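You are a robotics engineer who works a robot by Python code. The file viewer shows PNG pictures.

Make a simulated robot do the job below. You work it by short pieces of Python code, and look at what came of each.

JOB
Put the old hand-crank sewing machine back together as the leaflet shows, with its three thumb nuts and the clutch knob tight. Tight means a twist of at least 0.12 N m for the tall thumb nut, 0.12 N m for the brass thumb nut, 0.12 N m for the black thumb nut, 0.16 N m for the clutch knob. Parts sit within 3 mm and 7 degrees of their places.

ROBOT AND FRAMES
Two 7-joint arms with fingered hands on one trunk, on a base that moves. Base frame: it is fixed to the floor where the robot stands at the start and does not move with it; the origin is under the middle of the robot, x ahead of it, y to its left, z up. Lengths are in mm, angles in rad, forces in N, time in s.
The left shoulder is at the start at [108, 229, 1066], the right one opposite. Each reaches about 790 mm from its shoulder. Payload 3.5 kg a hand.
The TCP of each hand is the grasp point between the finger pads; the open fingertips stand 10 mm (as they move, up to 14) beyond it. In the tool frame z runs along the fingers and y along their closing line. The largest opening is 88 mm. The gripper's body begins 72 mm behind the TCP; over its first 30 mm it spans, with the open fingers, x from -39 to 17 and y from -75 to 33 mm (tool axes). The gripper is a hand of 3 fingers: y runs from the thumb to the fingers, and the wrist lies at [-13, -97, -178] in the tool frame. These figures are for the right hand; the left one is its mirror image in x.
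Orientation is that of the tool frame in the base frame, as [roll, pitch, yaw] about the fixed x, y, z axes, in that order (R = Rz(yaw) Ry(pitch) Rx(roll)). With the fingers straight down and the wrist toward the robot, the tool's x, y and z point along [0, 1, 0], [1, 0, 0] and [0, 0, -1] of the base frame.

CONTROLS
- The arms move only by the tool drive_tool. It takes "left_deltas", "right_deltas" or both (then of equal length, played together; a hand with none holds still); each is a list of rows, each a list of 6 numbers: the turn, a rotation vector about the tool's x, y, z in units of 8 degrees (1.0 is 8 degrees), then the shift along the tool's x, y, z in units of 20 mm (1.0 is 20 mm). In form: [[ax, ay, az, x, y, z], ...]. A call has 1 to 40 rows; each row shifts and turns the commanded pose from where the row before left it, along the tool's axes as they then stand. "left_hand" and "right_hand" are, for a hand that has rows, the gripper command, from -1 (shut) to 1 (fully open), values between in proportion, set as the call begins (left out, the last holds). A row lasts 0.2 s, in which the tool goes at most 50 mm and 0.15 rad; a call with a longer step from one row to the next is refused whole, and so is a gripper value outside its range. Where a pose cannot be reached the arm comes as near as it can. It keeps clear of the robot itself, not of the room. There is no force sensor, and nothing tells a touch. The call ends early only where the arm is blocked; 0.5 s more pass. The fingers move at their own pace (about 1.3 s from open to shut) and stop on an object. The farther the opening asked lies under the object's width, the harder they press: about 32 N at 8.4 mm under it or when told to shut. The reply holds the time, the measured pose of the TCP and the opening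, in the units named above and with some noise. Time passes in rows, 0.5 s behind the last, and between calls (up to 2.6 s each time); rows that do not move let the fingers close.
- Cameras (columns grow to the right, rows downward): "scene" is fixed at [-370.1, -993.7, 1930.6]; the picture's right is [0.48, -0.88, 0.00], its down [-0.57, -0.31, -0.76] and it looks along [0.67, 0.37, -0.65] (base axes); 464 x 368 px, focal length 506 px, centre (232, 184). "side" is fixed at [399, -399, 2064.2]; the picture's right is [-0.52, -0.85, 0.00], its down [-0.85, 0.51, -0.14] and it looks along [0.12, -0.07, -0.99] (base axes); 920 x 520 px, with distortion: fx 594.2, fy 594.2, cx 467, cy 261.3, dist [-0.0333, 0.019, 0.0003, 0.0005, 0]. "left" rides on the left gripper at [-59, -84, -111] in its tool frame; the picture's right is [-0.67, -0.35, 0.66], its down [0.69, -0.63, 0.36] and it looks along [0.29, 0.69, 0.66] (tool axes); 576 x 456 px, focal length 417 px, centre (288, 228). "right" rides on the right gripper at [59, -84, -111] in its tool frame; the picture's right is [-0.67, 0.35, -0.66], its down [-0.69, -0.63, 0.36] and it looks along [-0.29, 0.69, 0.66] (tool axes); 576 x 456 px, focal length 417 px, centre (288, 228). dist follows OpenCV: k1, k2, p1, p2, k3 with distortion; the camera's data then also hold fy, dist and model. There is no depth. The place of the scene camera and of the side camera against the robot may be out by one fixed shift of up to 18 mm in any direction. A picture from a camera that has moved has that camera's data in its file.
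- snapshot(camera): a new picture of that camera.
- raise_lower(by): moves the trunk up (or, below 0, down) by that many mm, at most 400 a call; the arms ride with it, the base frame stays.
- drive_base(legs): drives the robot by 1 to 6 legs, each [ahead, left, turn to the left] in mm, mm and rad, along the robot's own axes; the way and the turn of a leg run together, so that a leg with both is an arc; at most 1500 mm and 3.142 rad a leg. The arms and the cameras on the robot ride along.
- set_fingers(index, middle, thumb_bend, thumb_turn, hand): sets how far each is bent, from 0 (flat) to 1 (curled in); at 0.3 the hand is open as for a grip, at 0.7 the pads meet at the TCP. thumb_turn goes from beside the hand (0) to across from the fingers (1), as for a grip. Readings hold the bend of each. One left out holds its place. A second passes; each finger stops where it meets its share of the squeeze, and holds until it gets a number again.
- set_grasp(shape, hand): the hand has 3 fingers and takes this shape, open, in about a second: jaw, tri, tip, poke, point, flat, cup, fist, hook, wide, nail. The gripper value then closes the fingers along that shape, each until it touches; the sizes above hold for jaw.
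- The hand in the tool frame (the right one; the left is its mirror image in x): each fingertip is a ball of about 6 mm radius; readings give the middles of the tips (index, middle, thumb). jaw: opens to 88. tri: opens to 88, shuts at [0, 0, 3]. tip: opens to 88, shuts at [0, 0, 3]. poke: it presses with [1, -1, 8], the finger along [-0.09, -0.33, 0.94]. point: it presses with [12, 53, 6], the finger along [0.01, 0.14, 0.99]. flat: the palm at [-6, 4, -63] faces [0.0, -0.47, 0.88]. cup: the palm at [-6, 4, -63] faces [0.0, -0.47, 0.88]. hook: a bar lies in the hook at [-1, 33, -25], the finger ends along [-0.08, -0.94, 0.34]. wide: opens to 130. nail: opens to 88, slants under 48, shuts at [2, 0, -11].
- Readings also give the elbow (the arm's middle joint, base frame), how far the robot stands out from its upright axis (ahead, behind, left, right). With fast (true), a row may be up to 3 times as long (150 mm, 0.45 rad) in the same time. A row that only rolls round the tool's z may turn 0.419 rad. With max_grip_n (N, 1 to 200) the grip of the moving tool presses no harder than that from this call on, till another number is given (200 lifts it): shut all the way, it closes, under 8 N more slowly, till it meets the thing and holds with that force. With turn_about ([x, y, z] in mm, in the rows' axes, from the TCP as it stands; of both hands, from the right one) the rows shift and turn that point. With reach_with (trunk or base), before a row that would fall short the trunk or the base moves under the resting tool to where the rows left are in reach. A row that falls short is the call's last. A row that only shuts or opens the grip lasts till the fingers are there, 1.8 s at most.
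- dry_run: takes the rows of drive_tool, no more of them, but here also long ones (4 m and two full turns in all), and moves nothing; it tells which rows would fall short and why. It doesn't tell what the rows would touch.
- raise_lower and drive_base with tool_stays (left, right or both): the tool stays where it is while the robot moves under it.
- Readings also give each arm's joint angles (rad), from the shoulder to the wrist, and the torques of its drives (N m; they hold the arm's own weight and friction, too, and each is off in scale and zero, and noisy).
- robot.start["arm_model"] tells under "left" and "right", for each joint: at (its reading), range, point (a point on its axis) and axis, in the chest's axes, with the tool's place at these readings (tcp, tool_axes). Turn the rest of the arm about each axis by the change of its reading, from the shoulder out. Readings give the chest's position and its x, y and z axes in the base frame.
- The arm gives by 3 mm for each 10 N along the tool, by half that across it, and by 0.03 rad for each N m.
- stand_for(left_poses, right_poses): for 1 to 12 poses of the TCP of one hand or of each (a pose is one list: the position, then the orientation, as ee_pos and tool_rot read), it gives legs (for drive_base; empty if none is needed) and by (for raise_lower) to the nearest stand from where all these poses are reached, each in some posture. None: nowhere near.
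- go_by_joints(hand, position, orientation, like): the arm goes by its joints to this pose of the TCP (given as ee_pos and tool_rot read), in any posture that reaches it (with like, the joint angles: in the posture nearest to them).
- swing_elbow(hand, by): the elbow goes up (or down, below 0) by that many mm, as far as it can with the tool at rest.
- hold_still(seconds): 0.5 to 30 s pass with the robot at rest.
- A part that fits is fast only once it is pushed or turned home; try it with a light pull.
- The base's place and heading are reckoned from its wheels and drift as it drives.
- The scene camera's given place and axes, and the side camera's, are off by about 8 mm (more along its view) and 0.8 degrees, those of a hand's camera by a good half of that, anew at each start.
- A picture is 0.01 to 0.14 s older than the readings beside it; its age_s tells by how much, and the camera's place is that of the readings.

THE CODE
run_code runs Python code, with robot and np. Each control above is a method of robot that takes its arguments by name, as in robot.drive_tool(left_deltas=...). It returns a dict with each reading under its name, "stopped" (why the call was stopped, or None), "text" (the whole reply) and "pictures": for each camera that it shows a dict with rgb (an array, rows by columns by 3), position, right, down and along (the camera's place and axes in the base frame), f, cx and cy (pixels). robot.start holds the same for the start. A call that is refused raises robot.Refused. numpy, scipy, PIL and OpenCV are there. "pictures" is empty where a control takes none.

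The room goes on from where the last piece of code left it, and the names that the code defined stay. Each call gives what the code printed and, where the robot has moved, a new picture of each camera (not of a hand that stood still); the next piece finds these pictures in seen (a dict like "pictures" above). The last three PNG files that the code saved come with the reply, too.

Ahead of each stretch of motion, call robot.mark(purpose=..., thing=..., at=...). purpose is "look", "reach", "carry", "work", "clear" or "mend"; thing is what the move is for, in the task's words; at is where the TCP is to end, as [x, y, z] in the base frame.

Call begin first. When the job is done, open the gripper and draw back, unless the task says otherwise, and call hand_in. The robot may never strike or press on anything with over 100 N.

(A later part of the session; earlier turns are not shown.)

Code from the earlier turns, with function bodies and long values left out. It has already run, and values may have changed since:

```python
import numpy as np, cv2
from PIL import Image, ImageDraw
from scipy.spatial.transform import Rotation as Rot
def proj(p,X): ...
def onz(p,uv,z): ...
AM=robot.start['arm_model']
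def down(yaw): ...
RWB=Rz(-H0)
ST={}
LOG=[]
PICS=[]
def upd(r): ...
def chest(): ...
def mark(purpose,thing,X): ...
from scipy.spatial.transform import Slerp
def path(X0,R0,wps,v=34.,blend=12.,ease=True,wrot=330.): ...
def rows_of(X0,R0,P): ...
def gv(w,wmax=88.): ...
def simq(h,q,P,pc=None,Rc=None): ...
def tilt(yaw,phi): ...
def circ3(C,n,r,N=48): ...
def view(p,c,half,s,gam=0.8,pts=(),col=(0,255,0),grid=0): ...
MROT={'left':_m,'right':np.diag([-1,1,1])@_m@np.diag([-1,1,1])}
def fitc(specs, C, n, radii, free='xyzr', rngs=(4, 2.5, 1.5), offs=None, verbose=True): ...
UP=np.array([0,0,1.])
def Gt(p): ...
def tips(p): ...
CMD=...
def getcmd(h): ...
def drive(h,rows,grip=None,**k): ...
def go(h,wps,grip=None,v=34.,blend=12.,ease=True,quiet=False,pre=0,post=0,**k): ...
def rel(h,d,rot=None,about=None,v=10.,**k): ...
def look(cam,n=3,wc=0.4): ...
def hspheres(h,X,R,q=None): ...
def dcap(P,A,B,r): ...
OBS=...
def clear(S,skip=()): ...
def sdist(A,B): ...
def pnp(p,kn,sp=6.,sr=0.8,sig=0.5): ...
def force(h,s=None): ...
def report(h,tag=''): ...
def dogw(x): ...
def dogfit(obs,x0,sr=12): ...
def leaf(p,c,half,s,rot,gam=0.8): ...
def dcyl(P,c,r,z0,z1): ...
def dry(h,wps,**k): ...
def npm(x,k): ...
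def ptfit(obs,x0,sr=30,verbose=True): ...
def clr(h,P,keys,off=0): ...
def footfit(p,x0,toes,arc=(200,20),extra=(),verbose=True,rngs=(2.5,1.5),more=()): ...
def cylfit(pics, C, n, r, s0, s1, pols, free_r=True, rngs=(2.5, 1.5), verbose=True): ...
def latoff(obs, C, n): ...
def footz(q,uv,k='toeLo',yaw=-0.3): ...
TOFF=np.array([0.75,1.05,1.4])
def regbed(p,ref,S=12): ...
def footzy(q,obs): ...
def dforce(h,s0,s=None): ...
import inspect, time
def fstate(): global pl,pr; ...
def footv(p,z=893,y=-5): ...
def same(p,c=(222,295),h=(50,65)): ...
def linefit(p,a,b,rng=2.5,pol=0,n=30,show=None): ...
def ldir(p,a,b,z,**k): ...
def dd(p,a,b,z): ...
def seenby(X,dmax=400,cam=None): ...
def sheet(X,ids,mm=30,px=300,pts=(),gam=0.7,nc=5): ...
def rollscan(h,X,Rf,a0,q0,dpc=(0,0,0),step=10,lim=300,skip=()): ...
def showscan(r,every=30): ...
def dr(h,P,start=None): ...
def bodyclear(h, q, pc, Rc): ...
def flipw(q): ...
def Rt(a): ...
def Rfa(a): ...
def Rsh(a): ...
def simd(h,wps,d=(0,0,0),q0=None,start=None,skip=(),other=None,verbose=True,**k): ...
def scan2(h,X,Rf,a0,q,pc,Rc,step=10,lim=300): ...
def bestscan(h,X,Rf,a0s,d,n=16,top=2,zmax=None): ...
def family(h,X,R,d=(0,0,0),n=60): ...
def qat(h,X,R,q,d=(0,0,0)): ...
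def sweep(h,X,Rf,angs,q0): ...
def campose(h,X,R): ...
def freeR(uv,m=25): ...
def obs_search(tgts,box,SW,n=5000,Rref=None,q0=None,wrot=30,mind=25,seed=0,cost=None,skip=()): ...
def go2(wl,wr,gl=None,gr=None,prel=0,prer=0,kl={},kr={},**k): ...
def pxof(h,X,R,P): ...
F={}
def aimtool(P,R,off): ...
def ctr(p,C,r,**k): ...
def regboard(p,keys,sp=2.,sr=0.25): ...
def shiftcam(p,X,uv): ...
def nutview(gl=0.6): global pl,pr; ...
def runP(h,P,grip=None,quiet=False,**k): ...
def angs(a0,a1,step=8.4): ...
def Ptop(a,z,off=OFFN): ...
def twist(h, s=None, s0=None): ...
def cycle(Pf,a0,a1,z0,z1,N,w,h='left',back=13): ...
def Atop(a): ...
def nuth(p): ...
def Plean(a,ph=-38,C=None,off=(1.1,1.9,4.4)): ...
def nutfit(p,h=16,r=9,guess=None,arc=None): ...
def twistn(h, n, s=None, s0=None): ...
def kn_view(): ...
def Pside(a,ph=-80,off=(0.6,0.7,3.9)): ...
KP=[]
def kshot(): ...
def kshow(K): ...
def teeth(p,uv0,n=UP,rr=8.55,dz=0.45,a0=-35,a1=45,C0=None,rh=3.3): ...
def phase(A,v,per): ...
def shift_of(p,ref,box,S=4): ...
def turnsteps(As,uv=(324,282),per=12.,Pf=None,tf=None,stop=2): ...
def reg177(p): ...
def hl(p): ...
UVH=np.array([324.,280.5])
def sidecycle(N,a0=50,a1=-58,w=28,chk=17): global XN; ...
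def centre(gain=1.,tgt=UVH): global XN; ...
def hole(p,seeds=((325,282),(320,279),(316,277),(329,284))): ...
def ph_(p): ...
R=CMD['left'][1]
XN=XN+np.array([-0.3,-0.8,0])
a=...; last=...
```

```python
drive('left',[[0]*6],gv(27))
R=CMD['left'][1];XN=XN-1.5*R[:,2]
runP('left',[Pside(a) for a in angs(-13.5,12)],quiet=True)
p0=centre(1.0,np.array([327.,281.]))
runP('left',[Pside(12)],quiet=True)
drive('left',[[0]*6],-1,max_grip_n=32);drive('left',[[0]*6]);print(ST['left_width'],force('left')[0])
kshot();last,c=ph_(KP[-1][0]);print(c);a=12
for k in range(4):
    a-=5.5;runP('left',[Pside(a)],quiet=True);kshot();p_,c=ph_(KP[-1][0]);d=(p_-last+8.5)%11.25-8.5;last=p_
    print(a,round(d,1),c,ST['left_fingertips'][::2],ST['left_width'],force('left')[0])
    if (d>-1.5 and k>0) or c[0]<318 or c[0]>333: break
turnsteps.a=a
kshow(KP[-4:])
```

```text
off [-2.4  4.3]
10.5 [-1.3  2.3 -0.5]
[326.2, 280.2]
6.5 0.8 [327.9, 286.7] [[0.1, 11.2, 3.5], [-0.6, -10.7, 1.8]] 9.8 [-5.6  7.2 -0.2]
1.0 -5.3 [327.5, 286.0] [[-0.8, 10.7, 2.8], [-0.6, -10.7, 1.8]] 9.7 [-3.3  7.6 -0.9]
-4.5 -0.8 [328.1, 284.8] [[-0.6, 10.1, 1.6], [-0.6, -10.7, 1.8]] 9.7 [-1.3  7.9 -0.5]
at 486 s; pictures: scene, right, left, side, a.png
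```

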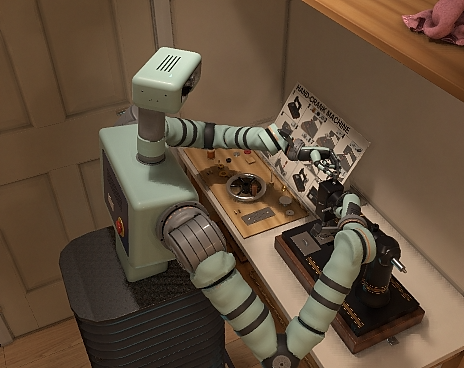

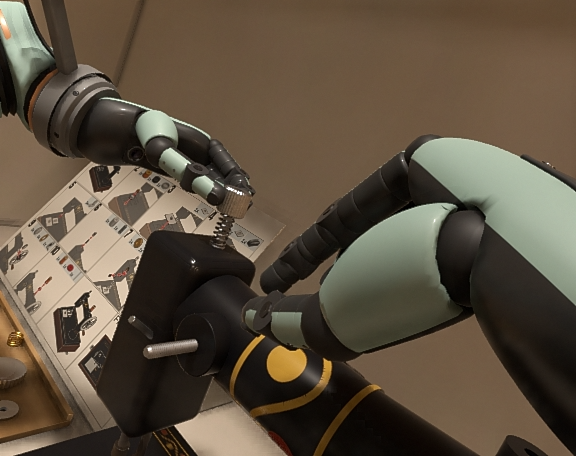

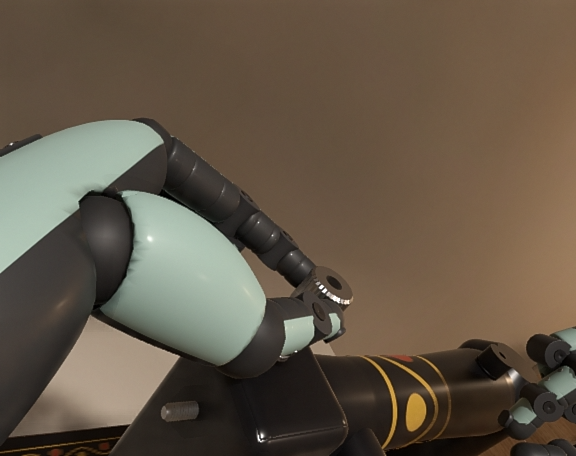

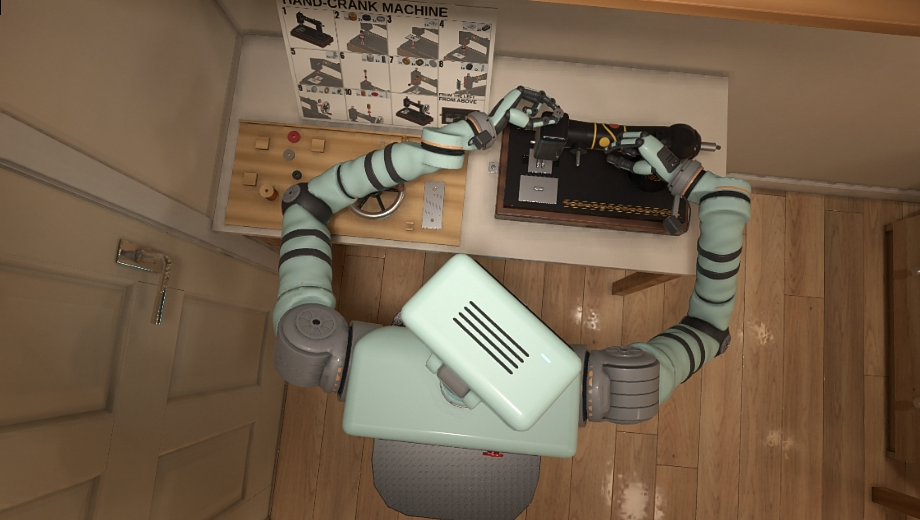

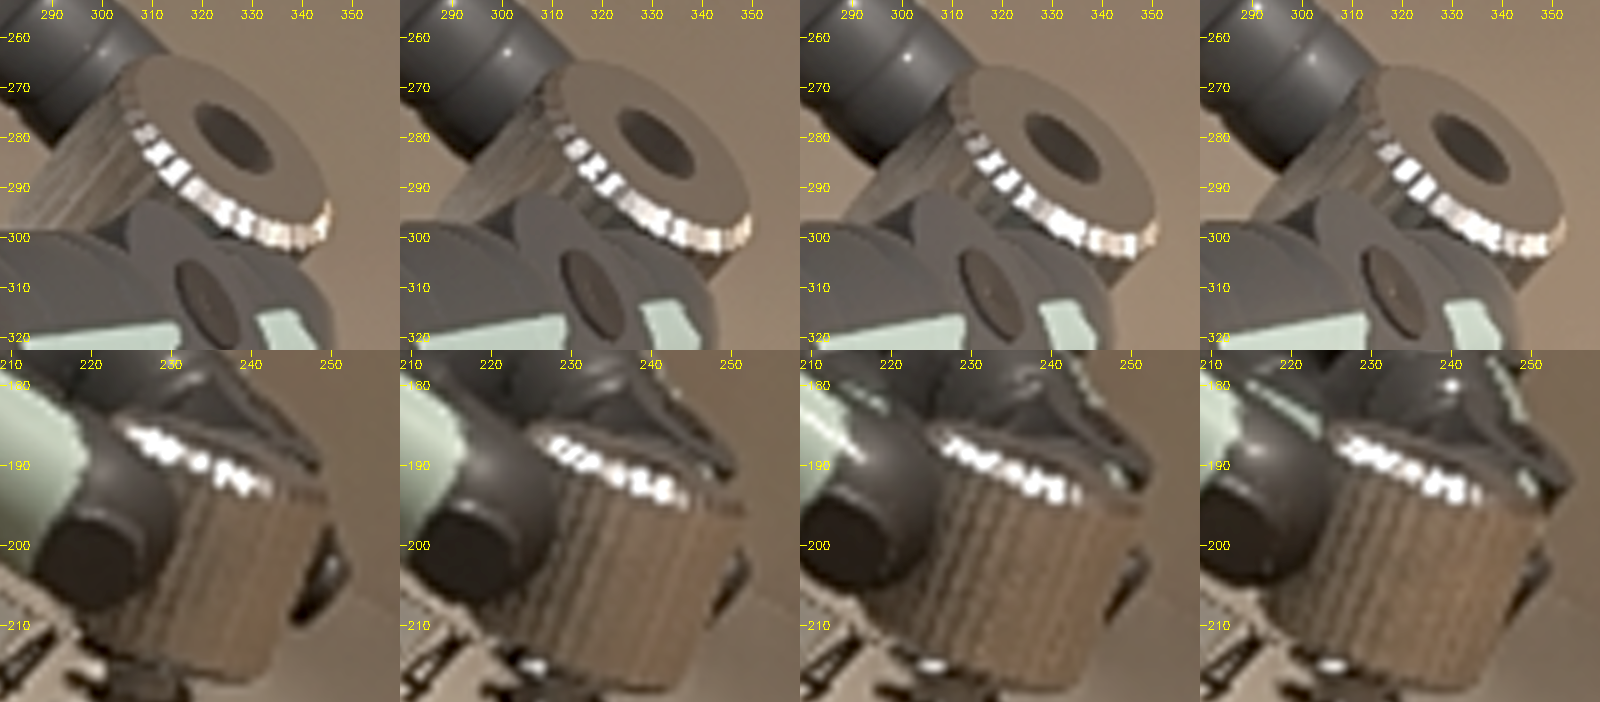

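```python
for s in LOG:
    if s.get('left_shape')=='nail': print(s['clock'],(RWB@np.array(s['left_ee_pos'])).round(1),s['left_width'],s['left_fingertips'],force('left',s)[0])
PI={p['id']:p for p in PICS}
print([ (p['id'],p['st']['clock']) for p in PICS if p['cam']=='left' and p['st'].get('left_shape')=='nail'])
```

```text
95.4 [958.1 399.  826.3] 77.3 [[-1.4, 46.6, 3.7], [8.4, -3.9, -38.4], [-0.3, -44.0, 2.7]] [ 0.9 -0.1 -0.9]
97.7 [958.1 399.  826.3] 16.1 [[-2.4, 13.9, -10.3], [7.4, -2.7, -39.7], [-0.8, -14.7, -11.2]] [ 1.  -0.  -0.8]
99.1 [958.7 403.5 794.6] 16.7 [[-2.2, 15.0, -10.2], [7.4, -2.7, -39.7], [-0.8, -14.7, -11.2]] [ 0.4 -0.2  2.3]
100.2 [958.5 402.1 793.6] 4.8 [[-3.1, 5.1, -11.3], [7.4, -2.7, -39.7], [-1.9, -9.9, -12.7]] [ 0.8  0.4 -0.9]
101.9 [959.9 402.2 810.5] 0.2 [[-2.6, 4.7, -9.6], [6.9, -2.4, -48.8], [-1.3, -9.3, -11.2]] [ 1.  -0.2 -2. ]
103.8 [949.8 350.  895.5] 0.1 [[-2.6, 4.7, -9.6], [6.9, -2.4, -48.8], [-1.8, -8.6, -11.1]] [ 1.2  0.2 -1.9]
108.9 [ 884.7 -214.8  860.9] 1.4 [[-2.9, 3.0, -10.6], [6.9, -2.4, -48.8], [-3.2, -10.4, -10.7]] [-0.7  1.2 -0.4]
110.8 [ 891.1 -215.7  854.2] 1.4 [[-2.9, 3.0, -10.6], [6.9, -2.4, -48.8], [-0.3, -10.3, -10.6]] [ 0.5 -0.3  0.7]
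112.7 [ 888.7 -214.9  852.7] 2.3 [[-2.9, 3.0, -10.6], [6.9, -2.4, -48.8], [-0.3, -9.6, -12.3]] [-1.4  0.5  7.3]
113.7 [ 888.3 -214.5  853.1] 1.4 [[-2.6, 4.8, -11.4], [6.9, -2.4, -48.8], [-0.8, -10.0, -12.2]] [0.  0.8 0.2]
115.4 [ 888.7 -215.5  852.1] 2.0 [[-2.6, 4.8, -11.4], [6.9, -2.4, -48.8], [-2.0, -10.1, -12.2]] [1.3 1.1 7. ]
117.5 [ 887.6 -214.3  852.2] 1.5 [[-2.6, 4.8, -11.4], [6.9, -2.4, -48.8], [-3.2, -9.4, -10.9]] [ 0.2 -0.8 -1. ]
118.4 [ 886.8 -213.9  849.9] 1.9 [[-2.6, 4.8, -11.4], [6.9, -2.4, -48.8], [-2.5, -9.4, -11.2]] [-1.   2.7  5.2]
119.6 [ 887.  -214.   850.4] 20.7 [[-2.1, 15.0, -11.8], [6.8, -4.0, -43.5], [-2.2, -17.2, -10.0]] [-0.1 -0.2 -0.3]
120.9 [ 874.  -210.3  878.1] 20.3 [[-2.0, 16.2, -10.8], [7.1, -3.6, -39.7], [-1.6, -15.5, -10.6]] [0.2 0.4 0.1]
123.1 [ 874.2 -210.   877.7] 20.3 [[-2.0, 16.2, -10.8], [7.1, -3.6, -39.7], [-1.6, -15.5, -10.6]] [ 0.4 -0.3 -0.6]
127.9 [973.7 190.9 848.2] 20.3 [[-2.0, 16.2, -10.8], [7.1, -3.6, -39.7], [-1.6, -15.5, -10.6]] [ 2.6 -0.9 -1.8]
167.5 [936.2 214.6 929.9] 81.0 [[0.2, 47.9, 1.7], [7.9, -2.6, -39.3], [0.0, -50.0, 1.1]] [-2.2  3.7  4.2]
173.6 [891.  -87.7 797.9] 55.8 [[0.0, 33.7, -6.1], [7.9, -2.6, -39.3], [0.2, -33.2, -6.8]] [-0.   0.   0.3]
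175.1 [892.8 -89.  778.6] 51.2 [[-0.1, 32.0, -8.4], [6.9, -2.9, -40.4], [0.1, -33.1, -9.1]] [-1.3 -0.1  5.7]
176.4 [891.5 -88.2 777.3] 42.7 [[-0.4, 27.9, -11.4], [6.8, -3.7, -44.0], [0.3, -29.1, -10.2]] [-1.5  0.8  5.6]
177.7 [891.4 -87.4 793.4] 42.7 [[0.1, 27.9, -10.0], [7.0, -1.5, -48.5], [-0.8, -28.3, -11.2]] [-0.3  0.3  1.1]
180.9 [ 949.6 -169.2  867.3] 42.1 [[0.1, 27.9, -10.0], [6.5, -1.1, -48.8], [-0.8, -28.3, -11.2]] [-0.2  0.2 -0.4]
182.8 [ 944.7 -221.4  863.6] 42.1 [[0.1, 27.9, -10.0], [6.5, -1.1, -48.8], [-0.8, -28.3, -11.2]] [-1.3  1.9  1.1]
184.3 [ 945.  -219.6  854. ] 42.1 [[0.1, 27.9, -10.0], [6.5, -1.1, -48.8], [-0.8, -28.3, -11.2]] [-2.   3.   2.2]
184.5 [ 945.1 -219.7  853.9] 42.1 [[0.1, 27.9, -10.0], [6.5, -1.1, -48.8], [-0.8, -28.3, -11.2]] [-0.6  1.3  1. ]
185.6 [ 945. -220.  854.] 50.6 [[-0.2, 30.9, -8.6], [7.4, -3.7, -44.9], [-1.3, -32.1, -8.5]] [ 0.8 -0.2  2.4]
186.3 [ 945.2 -217.2  858.1] 50.8 [[0.5, 31.7, -7.9], [7.3, -3.3, -42.9], [-0.2, -32.0, -9.1]] [-0.8  1.7  1.4]
189.4 [ 946.3 -216.7  853. ] 31.9 [[-1.6, 21.8, -10.8], [6.6, -3.2, -40.0], [-1.3, -23.5, -11.8]] [ 1.1 -2.2  4.5]
190.5 [ 946.9 -213.8  860. ] 32.3 [[-1.6, 21.8, -10.8], [6.6, -3.2, -40.0], [-0.5, -23.5, -11.3]] [-1.3  1.9  2. ]
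192.6 [ 946.9 -222.6  855. ] 50.8 [[0.3, 30.8, -9.6], [6.6, -3.2, -40.0], [0.2, -32.6, -9.5]] [-1.5  3.2  4.8]
194.0 [ 946.  -222.1  854.9] 43.3 [[-0.6, 27.7, -10.0], [7.2, -2.9, -45.4], [-2.1, -27.9, -10.5]] [-3.2  1.4  3.4]
195.0 [ 945.2 -221.2  854.1] 43.4 [[-0.6, 27.7, -10.0], [7.5, -2.9, -48.5], [-2.1, -27.9, -10.5]] [ 1.8 -3.9 -0.9]
196.0 [ 944.8 -221.7  854.5] 50.2 [[-1.9, 31.4, -8.0], [7.1, -3.1, -44.5], [-2.5, -31.7, -8.9]] [0.2 0.7 4.8]
202.2 [984.4 113.1 868.4] 50.4 [[-0.4, 31.4, -9.7], [7.0, -3.5, -39.2], [-0.2, -32.5, -9.5]] [0.6 1.5 1.8]
[(40, 97.7), (41, 100.2), (42, 101.9), (43, 103.8), (44, 108.9), (45, 110.8), (46, 112.7), (47, 113.7), (48, 115.4), (49, 117.5), (50, 120.9), (84, 173.6), (85, 175.1), (86, 176.4), (87, 177.7), (88, 177.7), (89, 180.9), (91, 182.8), (93, 184.3), (95, 185.6), (97, 189.4), (99, 194.0), (101, 196.0)]
at 486 s; pictures: none, as the robot has not moved
```

```python
CMD['left']=getcmd('left')[:2];X0,R0=CMD['left'];print(X0)
D1=np.array([934.35,336.5,789.2]);TT=np.array([886,-268.5,1025.])
OBS['topnut']=lambda P:dcap(P,np.array([953,-217,1058.]),np.array([953,-217,1090.]),9)
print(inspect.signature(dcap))
oth=hspheres('right',*CMD['right'],np.array(ST['right_joint angles']))
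for psi,a in((-30,40),(-10,40),(-30,90)):
    print('psi',psi,'a',a)
    wl=[(X0-45*R0[:,2],R0),(np.array([930,-20,1040.]),tilt(-10,-45)),(np.array([930,220,920.]),down(psi)),(D1+[0,0,60],down(psi)),(D1+[0,0,20],down(psi))]
    P,Q=simd('left',wl,skip=('topnut',))
    Rm=Slerp([0,1],Rot.from_matrix([down(psi),Rt(a)]))
    w2=[(D1+[0,0,60],down(psi)),(np.array([880,200,930.]),Rm(0.2).as_matrix()),(np.array([835,-60,1010.]),Rm(0.7).as_matrix()),(TT+[-45,30,0],Rt(a)),(TT+[-15,0,0],Rt(a))]
    P2,Q2=simd('left',w2,q0=Q[-1],start=P[-1],skip=('board','table'),other=oth)
    print('   body',round(min(bodyclear('left',q,*chest()) for q in Q2)));r=scan2('left',TT,Rt,a,Q2[-1],*chest());print('   roll',(min(r),max(r)) if r else None)
```

```text
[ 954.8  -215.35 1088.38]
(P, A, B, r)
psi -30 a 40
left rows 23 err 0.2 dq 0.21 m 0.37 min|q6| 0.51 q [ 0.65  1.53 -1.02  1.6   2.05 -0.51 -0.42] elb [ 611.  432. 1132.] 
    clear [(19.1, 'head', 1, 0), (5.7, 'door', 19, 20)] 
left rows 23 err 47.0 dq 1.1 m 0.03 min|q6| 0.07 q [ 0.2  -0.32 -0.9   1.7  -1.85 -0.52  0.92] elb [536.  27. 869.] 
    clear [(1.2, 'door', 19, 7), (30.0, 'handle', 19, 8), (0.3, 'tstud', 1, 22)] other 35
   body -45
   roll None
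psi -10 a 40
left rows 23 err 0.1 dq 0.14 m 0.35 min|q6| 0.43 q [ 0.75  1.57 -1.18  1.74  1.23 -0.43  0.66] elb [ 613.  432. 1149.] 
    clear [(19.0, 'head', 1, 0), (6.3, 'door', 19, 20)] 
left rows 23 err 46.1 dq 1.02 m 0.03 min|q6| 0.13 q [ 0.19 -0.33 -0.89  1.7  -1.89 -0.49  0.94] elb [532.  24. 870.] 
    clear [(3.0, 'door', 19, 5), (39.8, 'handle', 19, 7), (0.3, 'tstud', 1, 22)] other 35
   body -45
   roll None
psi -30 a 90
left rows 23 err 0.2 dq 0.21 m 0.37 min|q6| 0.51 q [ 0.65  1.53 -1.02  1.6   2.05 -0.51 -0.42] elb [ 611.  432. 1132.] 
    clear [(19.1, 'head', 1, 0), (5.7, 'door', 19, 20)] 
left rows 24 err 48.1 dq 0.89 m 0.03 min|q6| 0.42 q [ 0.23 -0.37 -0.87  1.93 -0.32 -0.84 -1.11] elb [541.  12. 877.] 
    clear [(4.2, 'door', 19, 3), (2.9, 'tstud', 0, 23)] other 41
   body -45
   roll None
at 486 s; pictures: scene, side
```

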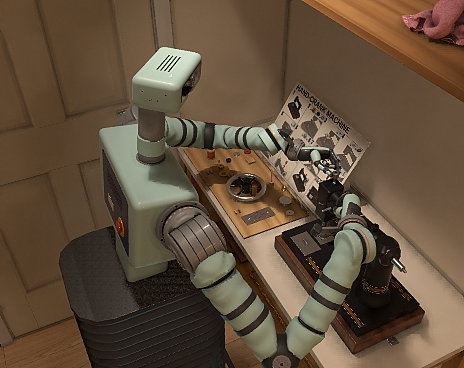

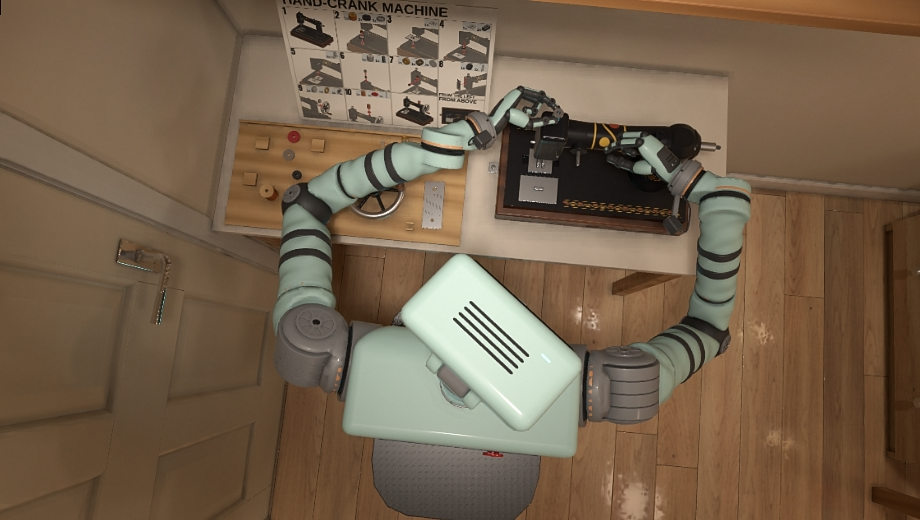

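```python
def evalpath(h,start,q0,wps,other=None,skip=(),v=45):
    P=path(*start,wps,v=v);pc,Rc=chest();o=simq(h,np.array(q0),P,pc,Rc);Q=np.array([a for a,e in o]);lo,hi=np.array(AM[h]['range']).T
    err=max(e for a,e in o);m=np.minimum(Q-lo,hi-Q).min();dq=np.abs(np.diff(np.r_[[q0],Q],axis=0)).max();b=min(bodyclear(h,q,pc,Rc) for q in Q)
    S=[hspheres(h,X,R,q) for (X,R),q in zip(P,Q)];c=min(clear(s,skip+('door',))[0] for s in S);ot=min(sdist(s,other) for s in S) if other is not None else 999
    return dict(err=err,m=m,dq=dq,body=b,clear=c,other=ot,n=len(P),q=Q[-1],Q=Q,P=P)
def slerp(A,B,t): return Slerp([0,1],Rot.from_matrix([A,B]))(t).as_matrix()
def fmt(e): return {k:(np.round(v,2) if not isinstance(v,int) else v) for k,v in e.items() if k not in('Q','P')}
qp={}
for psi in(-30,-10,15):
    wl=[(X0-45*R0[:,2],R0),(np.array([930,-20,1040.]),tilt(-10,-45)),(np.array([930,220,920.]),down(psi)),(D1+[0,0,60],down(psi)),(D1+[0,0,0],down(psi))]
    qp[psi]=simd('left',wl,verbose=False)[1][-1]
    for a in(60,90,120):
        for ym in(-50,-80):
            w2=[(D1+[0,0,70],down(psi)),(np.array([900,100,960.]),down((psi+ym)/2)),(np.array([850,-130,1020.]),slerp(down(ym),Rt(a),0.15)),(TT+[-55,25,0],slerp(down(ym),Rt(a),0.8)),(TT+[-35,0,0],Rt(a))]
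            e=evalpath('left',(D1,down(psi)),qp[psi],w2,oth,('board','table','black','spool','pspring'));print(psi,a,ym,fmt(e))
```

```text
-30 60 -50 {'err': np.float64(0.2), 'm': np.float64(0.16), 'dq': np.float64(0.22), 'body': np.float64(26.32), 'clear': np.float64(18.0), 'other': np.float64(45.64), 'n': 25, 'q': array([ 1.77,  0.05, -1.87,  1.89,  0.43, -2.33,  1.8 ])}
-30 60 -80 {'err': np.float64(0.06), 'm': np.float64(0.18), 'dq': np.float64(0.2), 'body': np.float64(35.75), 'clear': np.float64(18.0), 'other': np.float64(45.64), 'n': 25, 'q': array([ 1.48,  0.11, -1.69,  1.89,  0.01, -2.06,  1.36])}
-30 90 -50 {'err': np.float64(0.1), 'm': np.float64(0.18), 'dq': np.float64(0.22), 'body': np.float64(27.82), 'clear': np.float64(18.3), 'other': np.float64(49.13), 'n': 26, 'q': array([ 1.95,  0.11, -1.83,  2.  ,  0.61, -2.01,  1.28])}
-30 90 -80 {'err': np.float64(0.18), 'm': np.float64(0.25), 'dq': np.float64(0.15), 'body': np.float64(35.45), 'clear': np.float64(18.3), 'other': np.float64(49.13), 'n': 25, 'q': array([ 1.74,  0.15, -1.7 ,  2.01,  0.45, -1.97,  1.02])}
-30 120 -50 {'err': np.float64(0.08), 'm': np.float64(0.19), 'dq': np.float64(0.22), 'body': np.float64(29.69), 'clear': np.float64(16.9), 'other': np.float64(55.08), 'n': 27, 'q': array([ 2.01,  0.14, -1.7 ,  1.99,  0.9 , -1.8 ,  0.65])}
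-30 120 -80 {'err': np.float64(0.1), 'm': np.float64(0.29), 'dq': np.float64(0.13), 'body': np.float64(36.74), 'clear': np.float64(16.9), 'other': np.float64(55.08), 'n': 26, 'q': array([ 1.94,  0.14, -1.66,  1.99,  0.88, -1.83,  0.6 ])}
-10 60 -50 {'err': np.float64(0.2), 'm': np.float64(0.14), 'dq': np.float64(0.14), 'body': np.float64(26.32), 'clear': np.float64(18.0), 'other': np.float64(45.64), 'n': 25, 'q': array([ 1.77,  0.05, -1.87,  1.89,  0.43, -2.33,  1.8 ])}
-10 60 -80 {'err': np.float64(0.06), 'm': np.float64(0.18), 'dq': np.float64(0.2), 'body': np.float64(35.75), 'clear': np.float64(18.0), 'other': np.float64(45.64), 'n': 25, 'q': array([ 1.5 ,  0.11, -1.7 ,  1.89,  0.03, -2.07,  1.38])}
-10 90 -50 {'err': np.float64(0.1), 'm': np.float64(0.16), 'dq': np.float64(0.14), 'body': np.float64(27.82), 'clear': np.float64(18.3), 'other': np.float64(49.13), 'n': 26, 'q': array([ 1.95,  0.11, -1.83,  2.  ,  0.61, -2.01,  1.28])}
-10 90 -80 {'err': np.float64(0.18), 'm': np.float64(0.24), 'dq': np.float64(0.15), 'body': np.float64(35.45), 'clear': np.float64(18.3), 'other': np.float64(49.13), 'n': 25, 'q': array([ 1.76,  0.15, -1.71,  2.01,  0.47, -1.97,  1.04])}
-10 120 -50 {'err': np.float64(0.08), 'm': np.float64(0.17), 'dq': np.float64(0.14), 'body': np.float64(29.69), 'clear': np.float64(16.9), 'other': np.float64(55.08), 'n': 27, 'q': array([ 2.01,  0.14, -1.7 ,  1.99,  0.9 , -1.8 ,  0.65])}
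-10 120 -80 {'err': np.float64(0.1), 'm': np.float64(0.26), 'dq': np.float64(0.13), 'body': np.float64(36.74), 'clear': np.float64(16.9), 'other': np.float64(55.08), 'n': 26, 'q': array([ 1.96,  0.14, -1.67,  1.99,  0.89, -1.82,  0.61])}
15 60 -50 {'err': np.float64(0.2), 'm': np.float64(0.12), 'dq': np.float64(0.13), 'body': np.float64(26.32), 'clear': np.float64(18.0), 'other': np.float64(45.64), 'n': 25, 'q': array([ 1.77,  0.05, -1.87,  1.89,  0.44, -2.33,  1.81])}
15 60 -80 {'err': np.float64(0.06), 'm': np.float64(0.18), 'dq': np.float64(0.2), 'body': np.float64(35.78), 'clear': np.float64(18.0), 'other': np.float64(45.64), 'n': 26, 'q': array([ 1.51,  0.11, -1.71,  1.89,  0.05, -2.08,  1.4 ])}
15 90 -50 {'err': np.float64(0.1), 'm': np.float64(0.14), 'dq': np.float64(0.13), 'body': np.float64(27.82), 'clear': np.float64(18.3), 'other': np.float64(49.13), 'n': 26, 'q': array([ 1.96,  0.11, -1.83,  2.  ,  0.62, -2.01,  1.28])}
15 90 -80 {'err': np.float64(0.19), 'm': np.float64(0.2), 'dq': np.float64(0.15), 'body': np.float64(35.28), 'clear': np.float64(18.3), 'other': np.float64(49.13), 'n': 26, 'q': array([ 1.77,  0.15, -1.72,  2.01,  0.48, -1.98,  1.06])}
15 120 -50 {'err': np.float64(0.08), 'm': np.float64(0.15), 'dq': np.float64(0.13), 'body': np.float64(29.73), 'clear': np.float64(16.9), 'other': np.float64(55.08), 'n': 27, 'q': array([ 2.01,  0.14, -1.7 ,  1.99,  0.9 , -1.8 ,  0.65])}
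15 120 -80 {'err': np.float64(0.1), 'm': np.float64(0.21), 'dq': np.float64(0.1), 'body': np.float64(36.76), 'clear': np.float64(16.9), 'other': np.float64(55.08), 'n': 28, 'q': array([ 1.98,  0.14, -1.68,  1.99,  0.89, -1.82,  0.63])}
at 486 s; pictures: none, as the robot has not moved
```

```python
mark('clear','tall thumb nut',X0-45*R0[:,2])
upd(robot.set_grasp(shape='nail',hand='left'));CMD['left']=getcmd('left')[:2];X0,R0=CMD['left']
Rg=down(-10);Xc=aimtool(D1,Rg,(-0.7,0.5,0))
wl=[(X0-45*R0[:,2],R0),(np.array([930,-20,1040.]),tilt(-10,-45)),(np.array([930,220,920.]),Rg),(Xc+[0,0,55],Rg),(Xc+[0,0,12],Rg)]
mark('reach','tension disc',Xc)
P=path(X0,R0,wl);rows=rows_of(X0,R0,P)
drive('left',rows,gv(25),max_grip_n=8);report('left');print(ST['left_fingertips'])
pl=look('left',4);pr=look('right',3);PI={p['id']:p for p in PICS};print(pl['id'],pr['id'])
```

```text
left t 493.2 cmd [934.  337.3 801.2] rd [ 0.7 -2.4  0.1] G [1.3 0.8 1.5] rot [ 0.2  0.1 -0.1] w 25.5 F [ 1.7 -0.2 -1.9] t567 [ 0.01 -0.06  0.04]
[[-1.6, 18.0, -10.5], [7.0, -2.7, -39.3], [-2.1, -19.1, -11.8]]
304 305
at 493 s; pictures: scene, left, side
```

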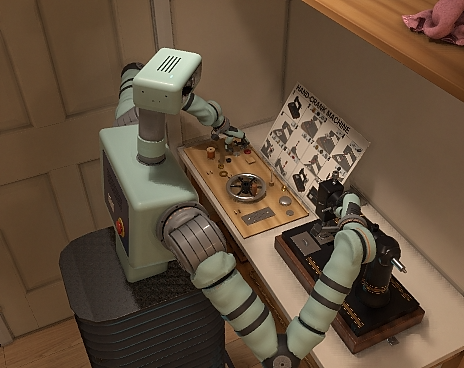

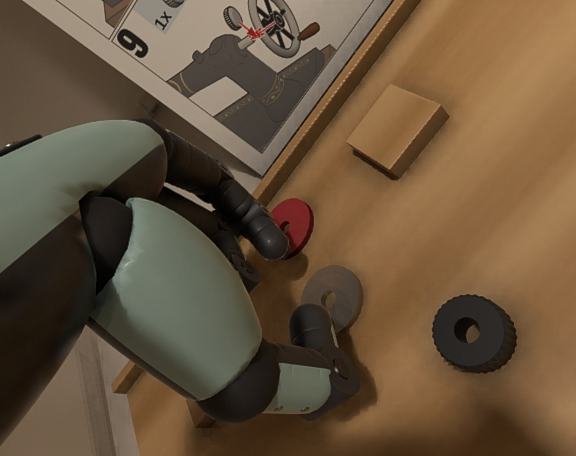

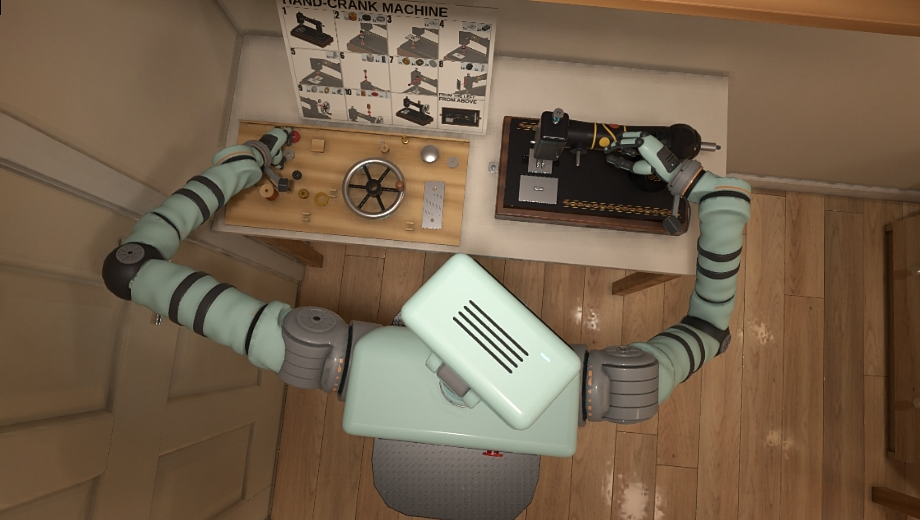

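```python
L304=pl
cb=ctr(pl,F['black']['C'],3.3);fd=fitc([(pl,0,{'arc':(170,70)})],F['disc']['C'],UP,[13.1],free='xy',rngs=(5,3,1.5));cd=proj(pl,fd['C']).ravel()
ff=fitc([(pl,0,{'arc':(230,70)})],F['felt']['C'],UP,[14.7],free='xy',rngs=(5,3,1.5))
pnp(pl,[(F['black']['C'],cb),(F['disc']['C'],cd),(F['felt']['C'],proj(pl,ff['C']).ravel())],sp=2,sr=0.2,sig=0.3)
X,R=Gt(pl);print(X-CMD['left'][0]);T_=[t+R@TOFF for t in tips(pl)];print((T_[0]+T_[2])/2,F['disc']['C'])
Image.fromarray(view(pl,(310,285),(70,70),6,gam=0.7,pts=[circ3(F['disc']['C'],UP,13.1,36),circ3(F['disc']['C'],UP,3.3,16),T_])).save('a.png')
```

```text
C [934.19 336.   791.2 ] n  r [13.1] o  N [46] med 0.15
C [974.18 330.23 791.7 ] n  r [14.7] o  N [31] med 0.36
e [-0.59  0.05 -0.94 -0.11 -0.05 -0.07] [[-0.1, -0.0], [0.1, 1.0], [0.0, -1.5]]
[ 0.28 -0.5   1.47]
[934.57 335.59 812.42] [934.35 336.5  791.2 ]
at 493 s; pictures: a.png
```

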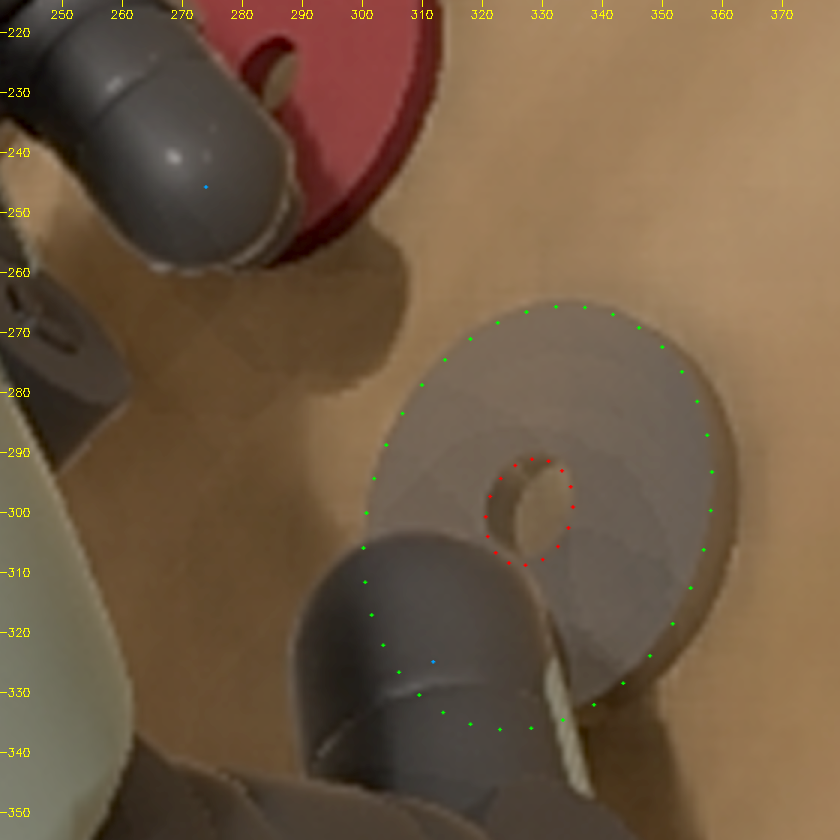

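```python
X0,R0=CMD['left'];F0=force('left')[0]
go('left',[(X0+[-0.2,0.7,-10],None),(X0+[-0.2,0.7,-16.3],None)],v=6,blend=2)
print(force('left')[0]-F0,ST['left_fingertips'])
pl=look('left',3);X,R=Gt(pl);T_=[t+R@TOFF for t in tips(pl)]
Image.fromarray(view(pl,(300,285),(70,70),6,gam=0.7,pts=[circ3(F['disc']['C'],UP,13.1,36),circ3(F['disc']['C'],UP,3.3,16),T_])).save('a.png')
```

```text
left t 494.5 cmd [933.8 338.  784.9] rd [ 0.5  0.1 -0.4] G [-0.1 -0.7 -1.6] rot [0.1 0.1 0.1] w 25.5 F [ 1.4 -0.4 -1.8] t567 [-0.04 -0.05  0.04]
[-0.3 -0.2  0.1] [[-1.6, 18.0, -10.5], [7.0, -2.7, -39.3], [-2.1, -19.1, -11.8]]
at 494 s; pictures: scene, left, side, a.png
```

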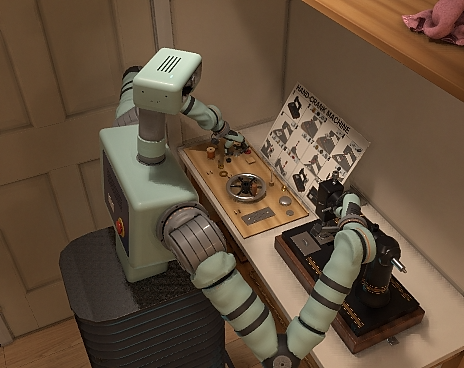

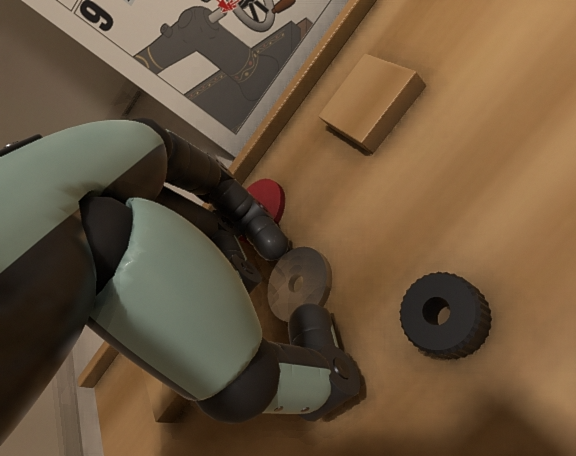

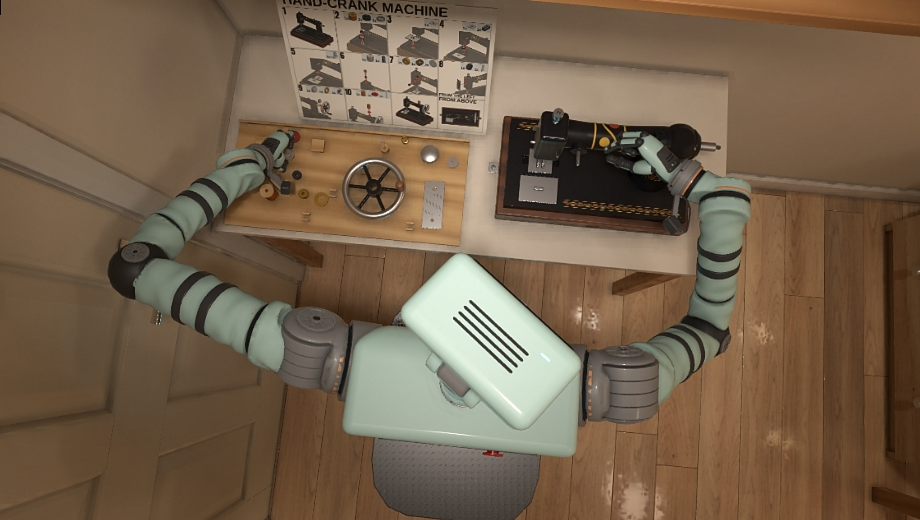

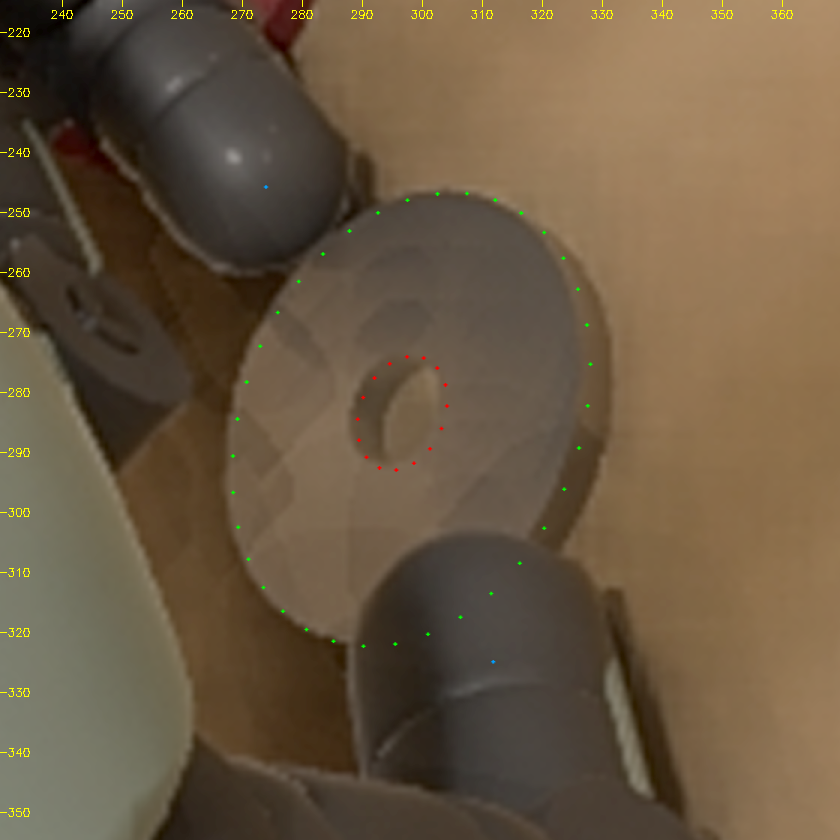

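```python
for k in range(3):
    rel('left',[0,0,-1.3],v=3,quiet=True);dF=force('left')[0]-F0;print(dF,ST['left_fingertips'])
    if dF[2]>2.2: break
drive('left',[[0]*6],-1,max_grip_n=7);print(ST['left_width'],ST['left_fingertips'],force('left')[0]-F0)
pl=look('left',3);X,R=Gt(pl);T_=[t+R@TOFF for t in tips(pl)]
Image.fromarray(view(pl,(300,285),(70,70),6,gam=0.7,pts=[circ3(F['disc']['C'],UP,13.1,36),circ3(F['disc']['C'],UP,3.3,16),T_])).save('a.png')
```

```text
[-0.5 -0.6  1.8] [[-1.6, 18.0, -10.5], [7.0, -2.7, -39.3], [-2.1, -19.1, -11.8]]
[-0.6  1.   3.9] [[-1.6, 18.0, -10.5], [7.0, -2.7, -39.3], [-2.1, -19.1, -11.8]]
21.3 [[-2.2, 15.8, -11.1], [7.0, -3.1, -43.9], [-1.0, -17.3, -12.0]] [1.5 0.1 2.9]
at 497 s; pictures: scene, left, side, a.png
```

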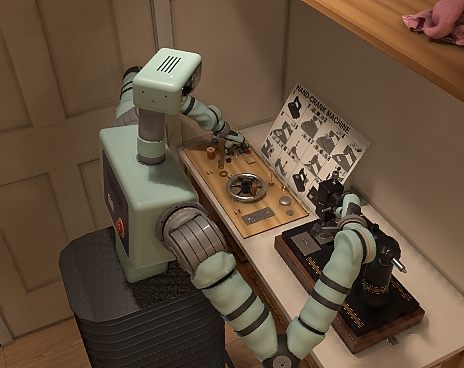

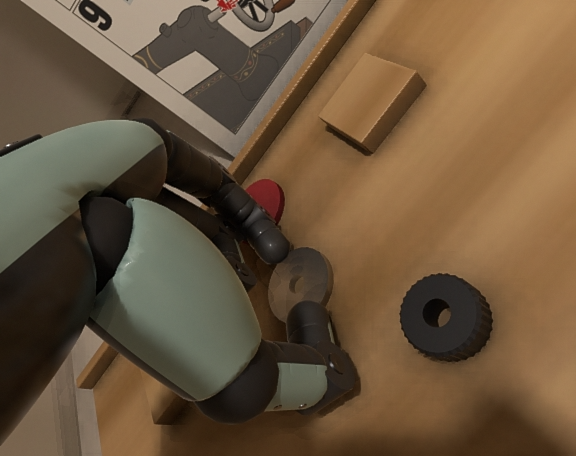

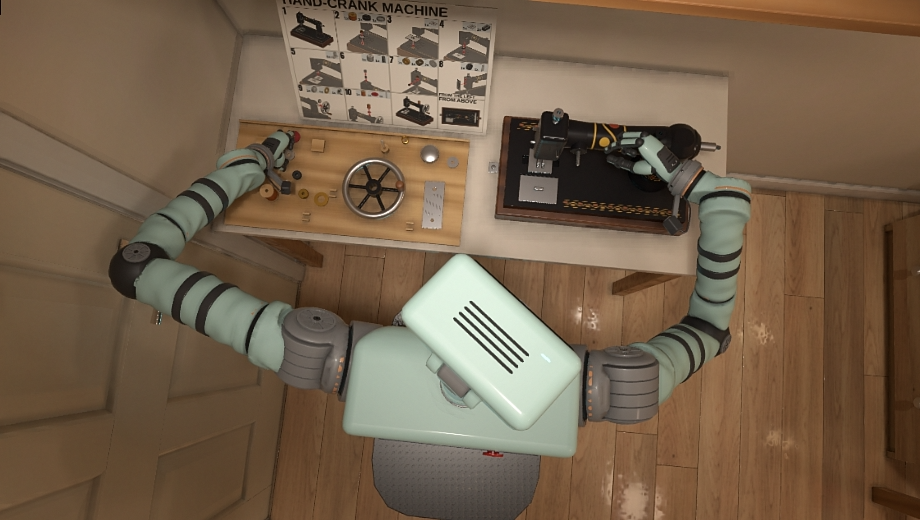

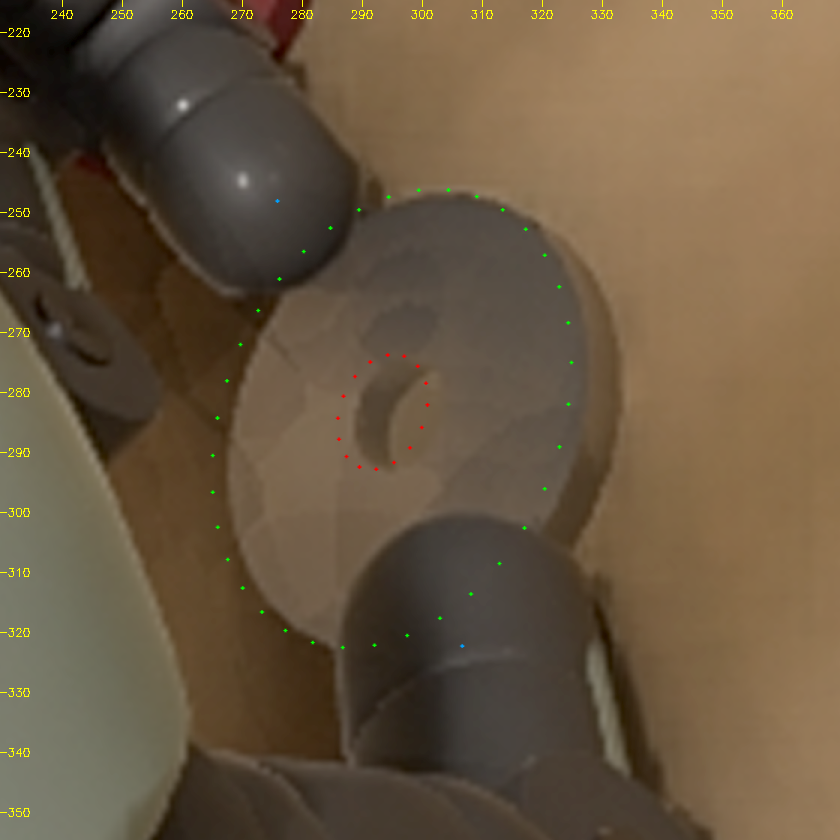

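```python
drive('left',[[0]*6]*2,-1,max_grip_n=8);print(ST['left_width'],ST['left_fingertips'],force('left')[0]-F0)
pl=look('left',3);X,R=Gt(pl);T_=[t+R@TOFF for t in tips(pl)]
Image.fromarray(view(pl,(300,285),(70,70),6,gam=0.7,pts=[T_])).save('a.png')
```

```text
21.0 [[-2.2, 15.8, -11.1], [7.0, -3.3, -47.4], [-1.8, -16.4, -12.1]] [1.6 0.7 2.8]
at 497 s; pictures: scene, side, a.png
```

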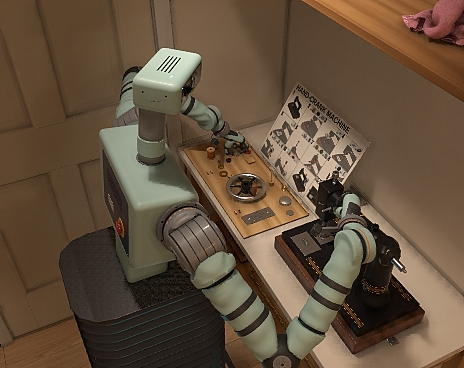

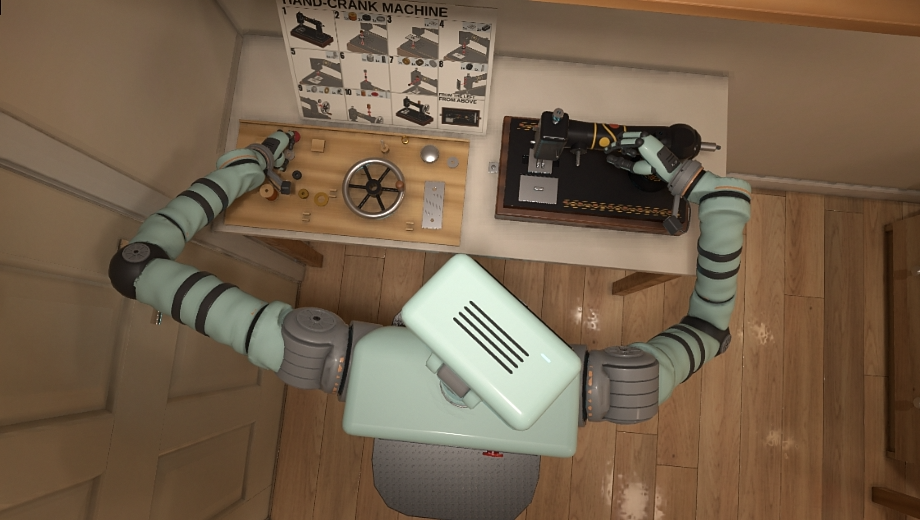

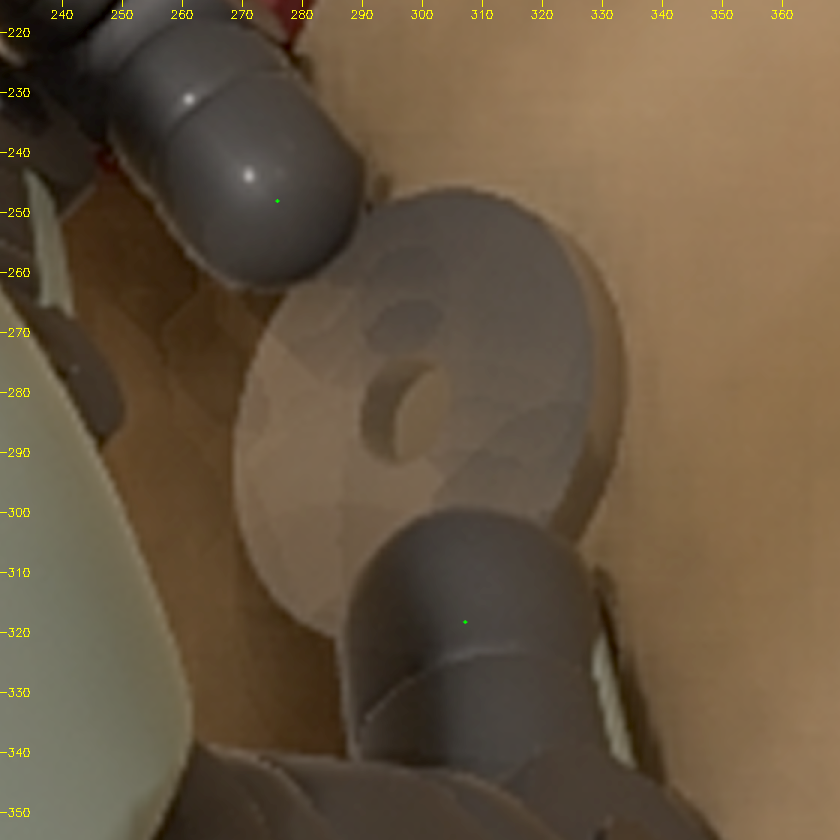

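```python
mark('carry','tension disc',TT+[-15,0,0])
rel('left',[0,0,28],v=8)
pl=look('left',3);print(ST['left_width'],ST['left_fingertips'])
Image.fromarray(view(pl,(300,285),(70,70),6,gam=0.7)).save('a.png')
```

```text
left t 498.8 cmd [933.8 338.  810.3] rd [-1.3 -0.9  1.1] G [ 0.3  0.1 -0. ] rot [0.2 0.1 0.1] w 18.8 F [ 2.3 -0.4 -2.8] t567 [ 0.08  0.01 -0.03]
     elb [ 611.  432. 1153.] q [ 0.77  1.6  -1.19  1.76  1.23 -0.42  0.67]
18.8 [[-1.8, 16.0, -9.6], [7.3, -2.9, -45.9], [-2.1, -15.9, -11.0]]
at 499 s; pictures: scene, left, side, a.png
```

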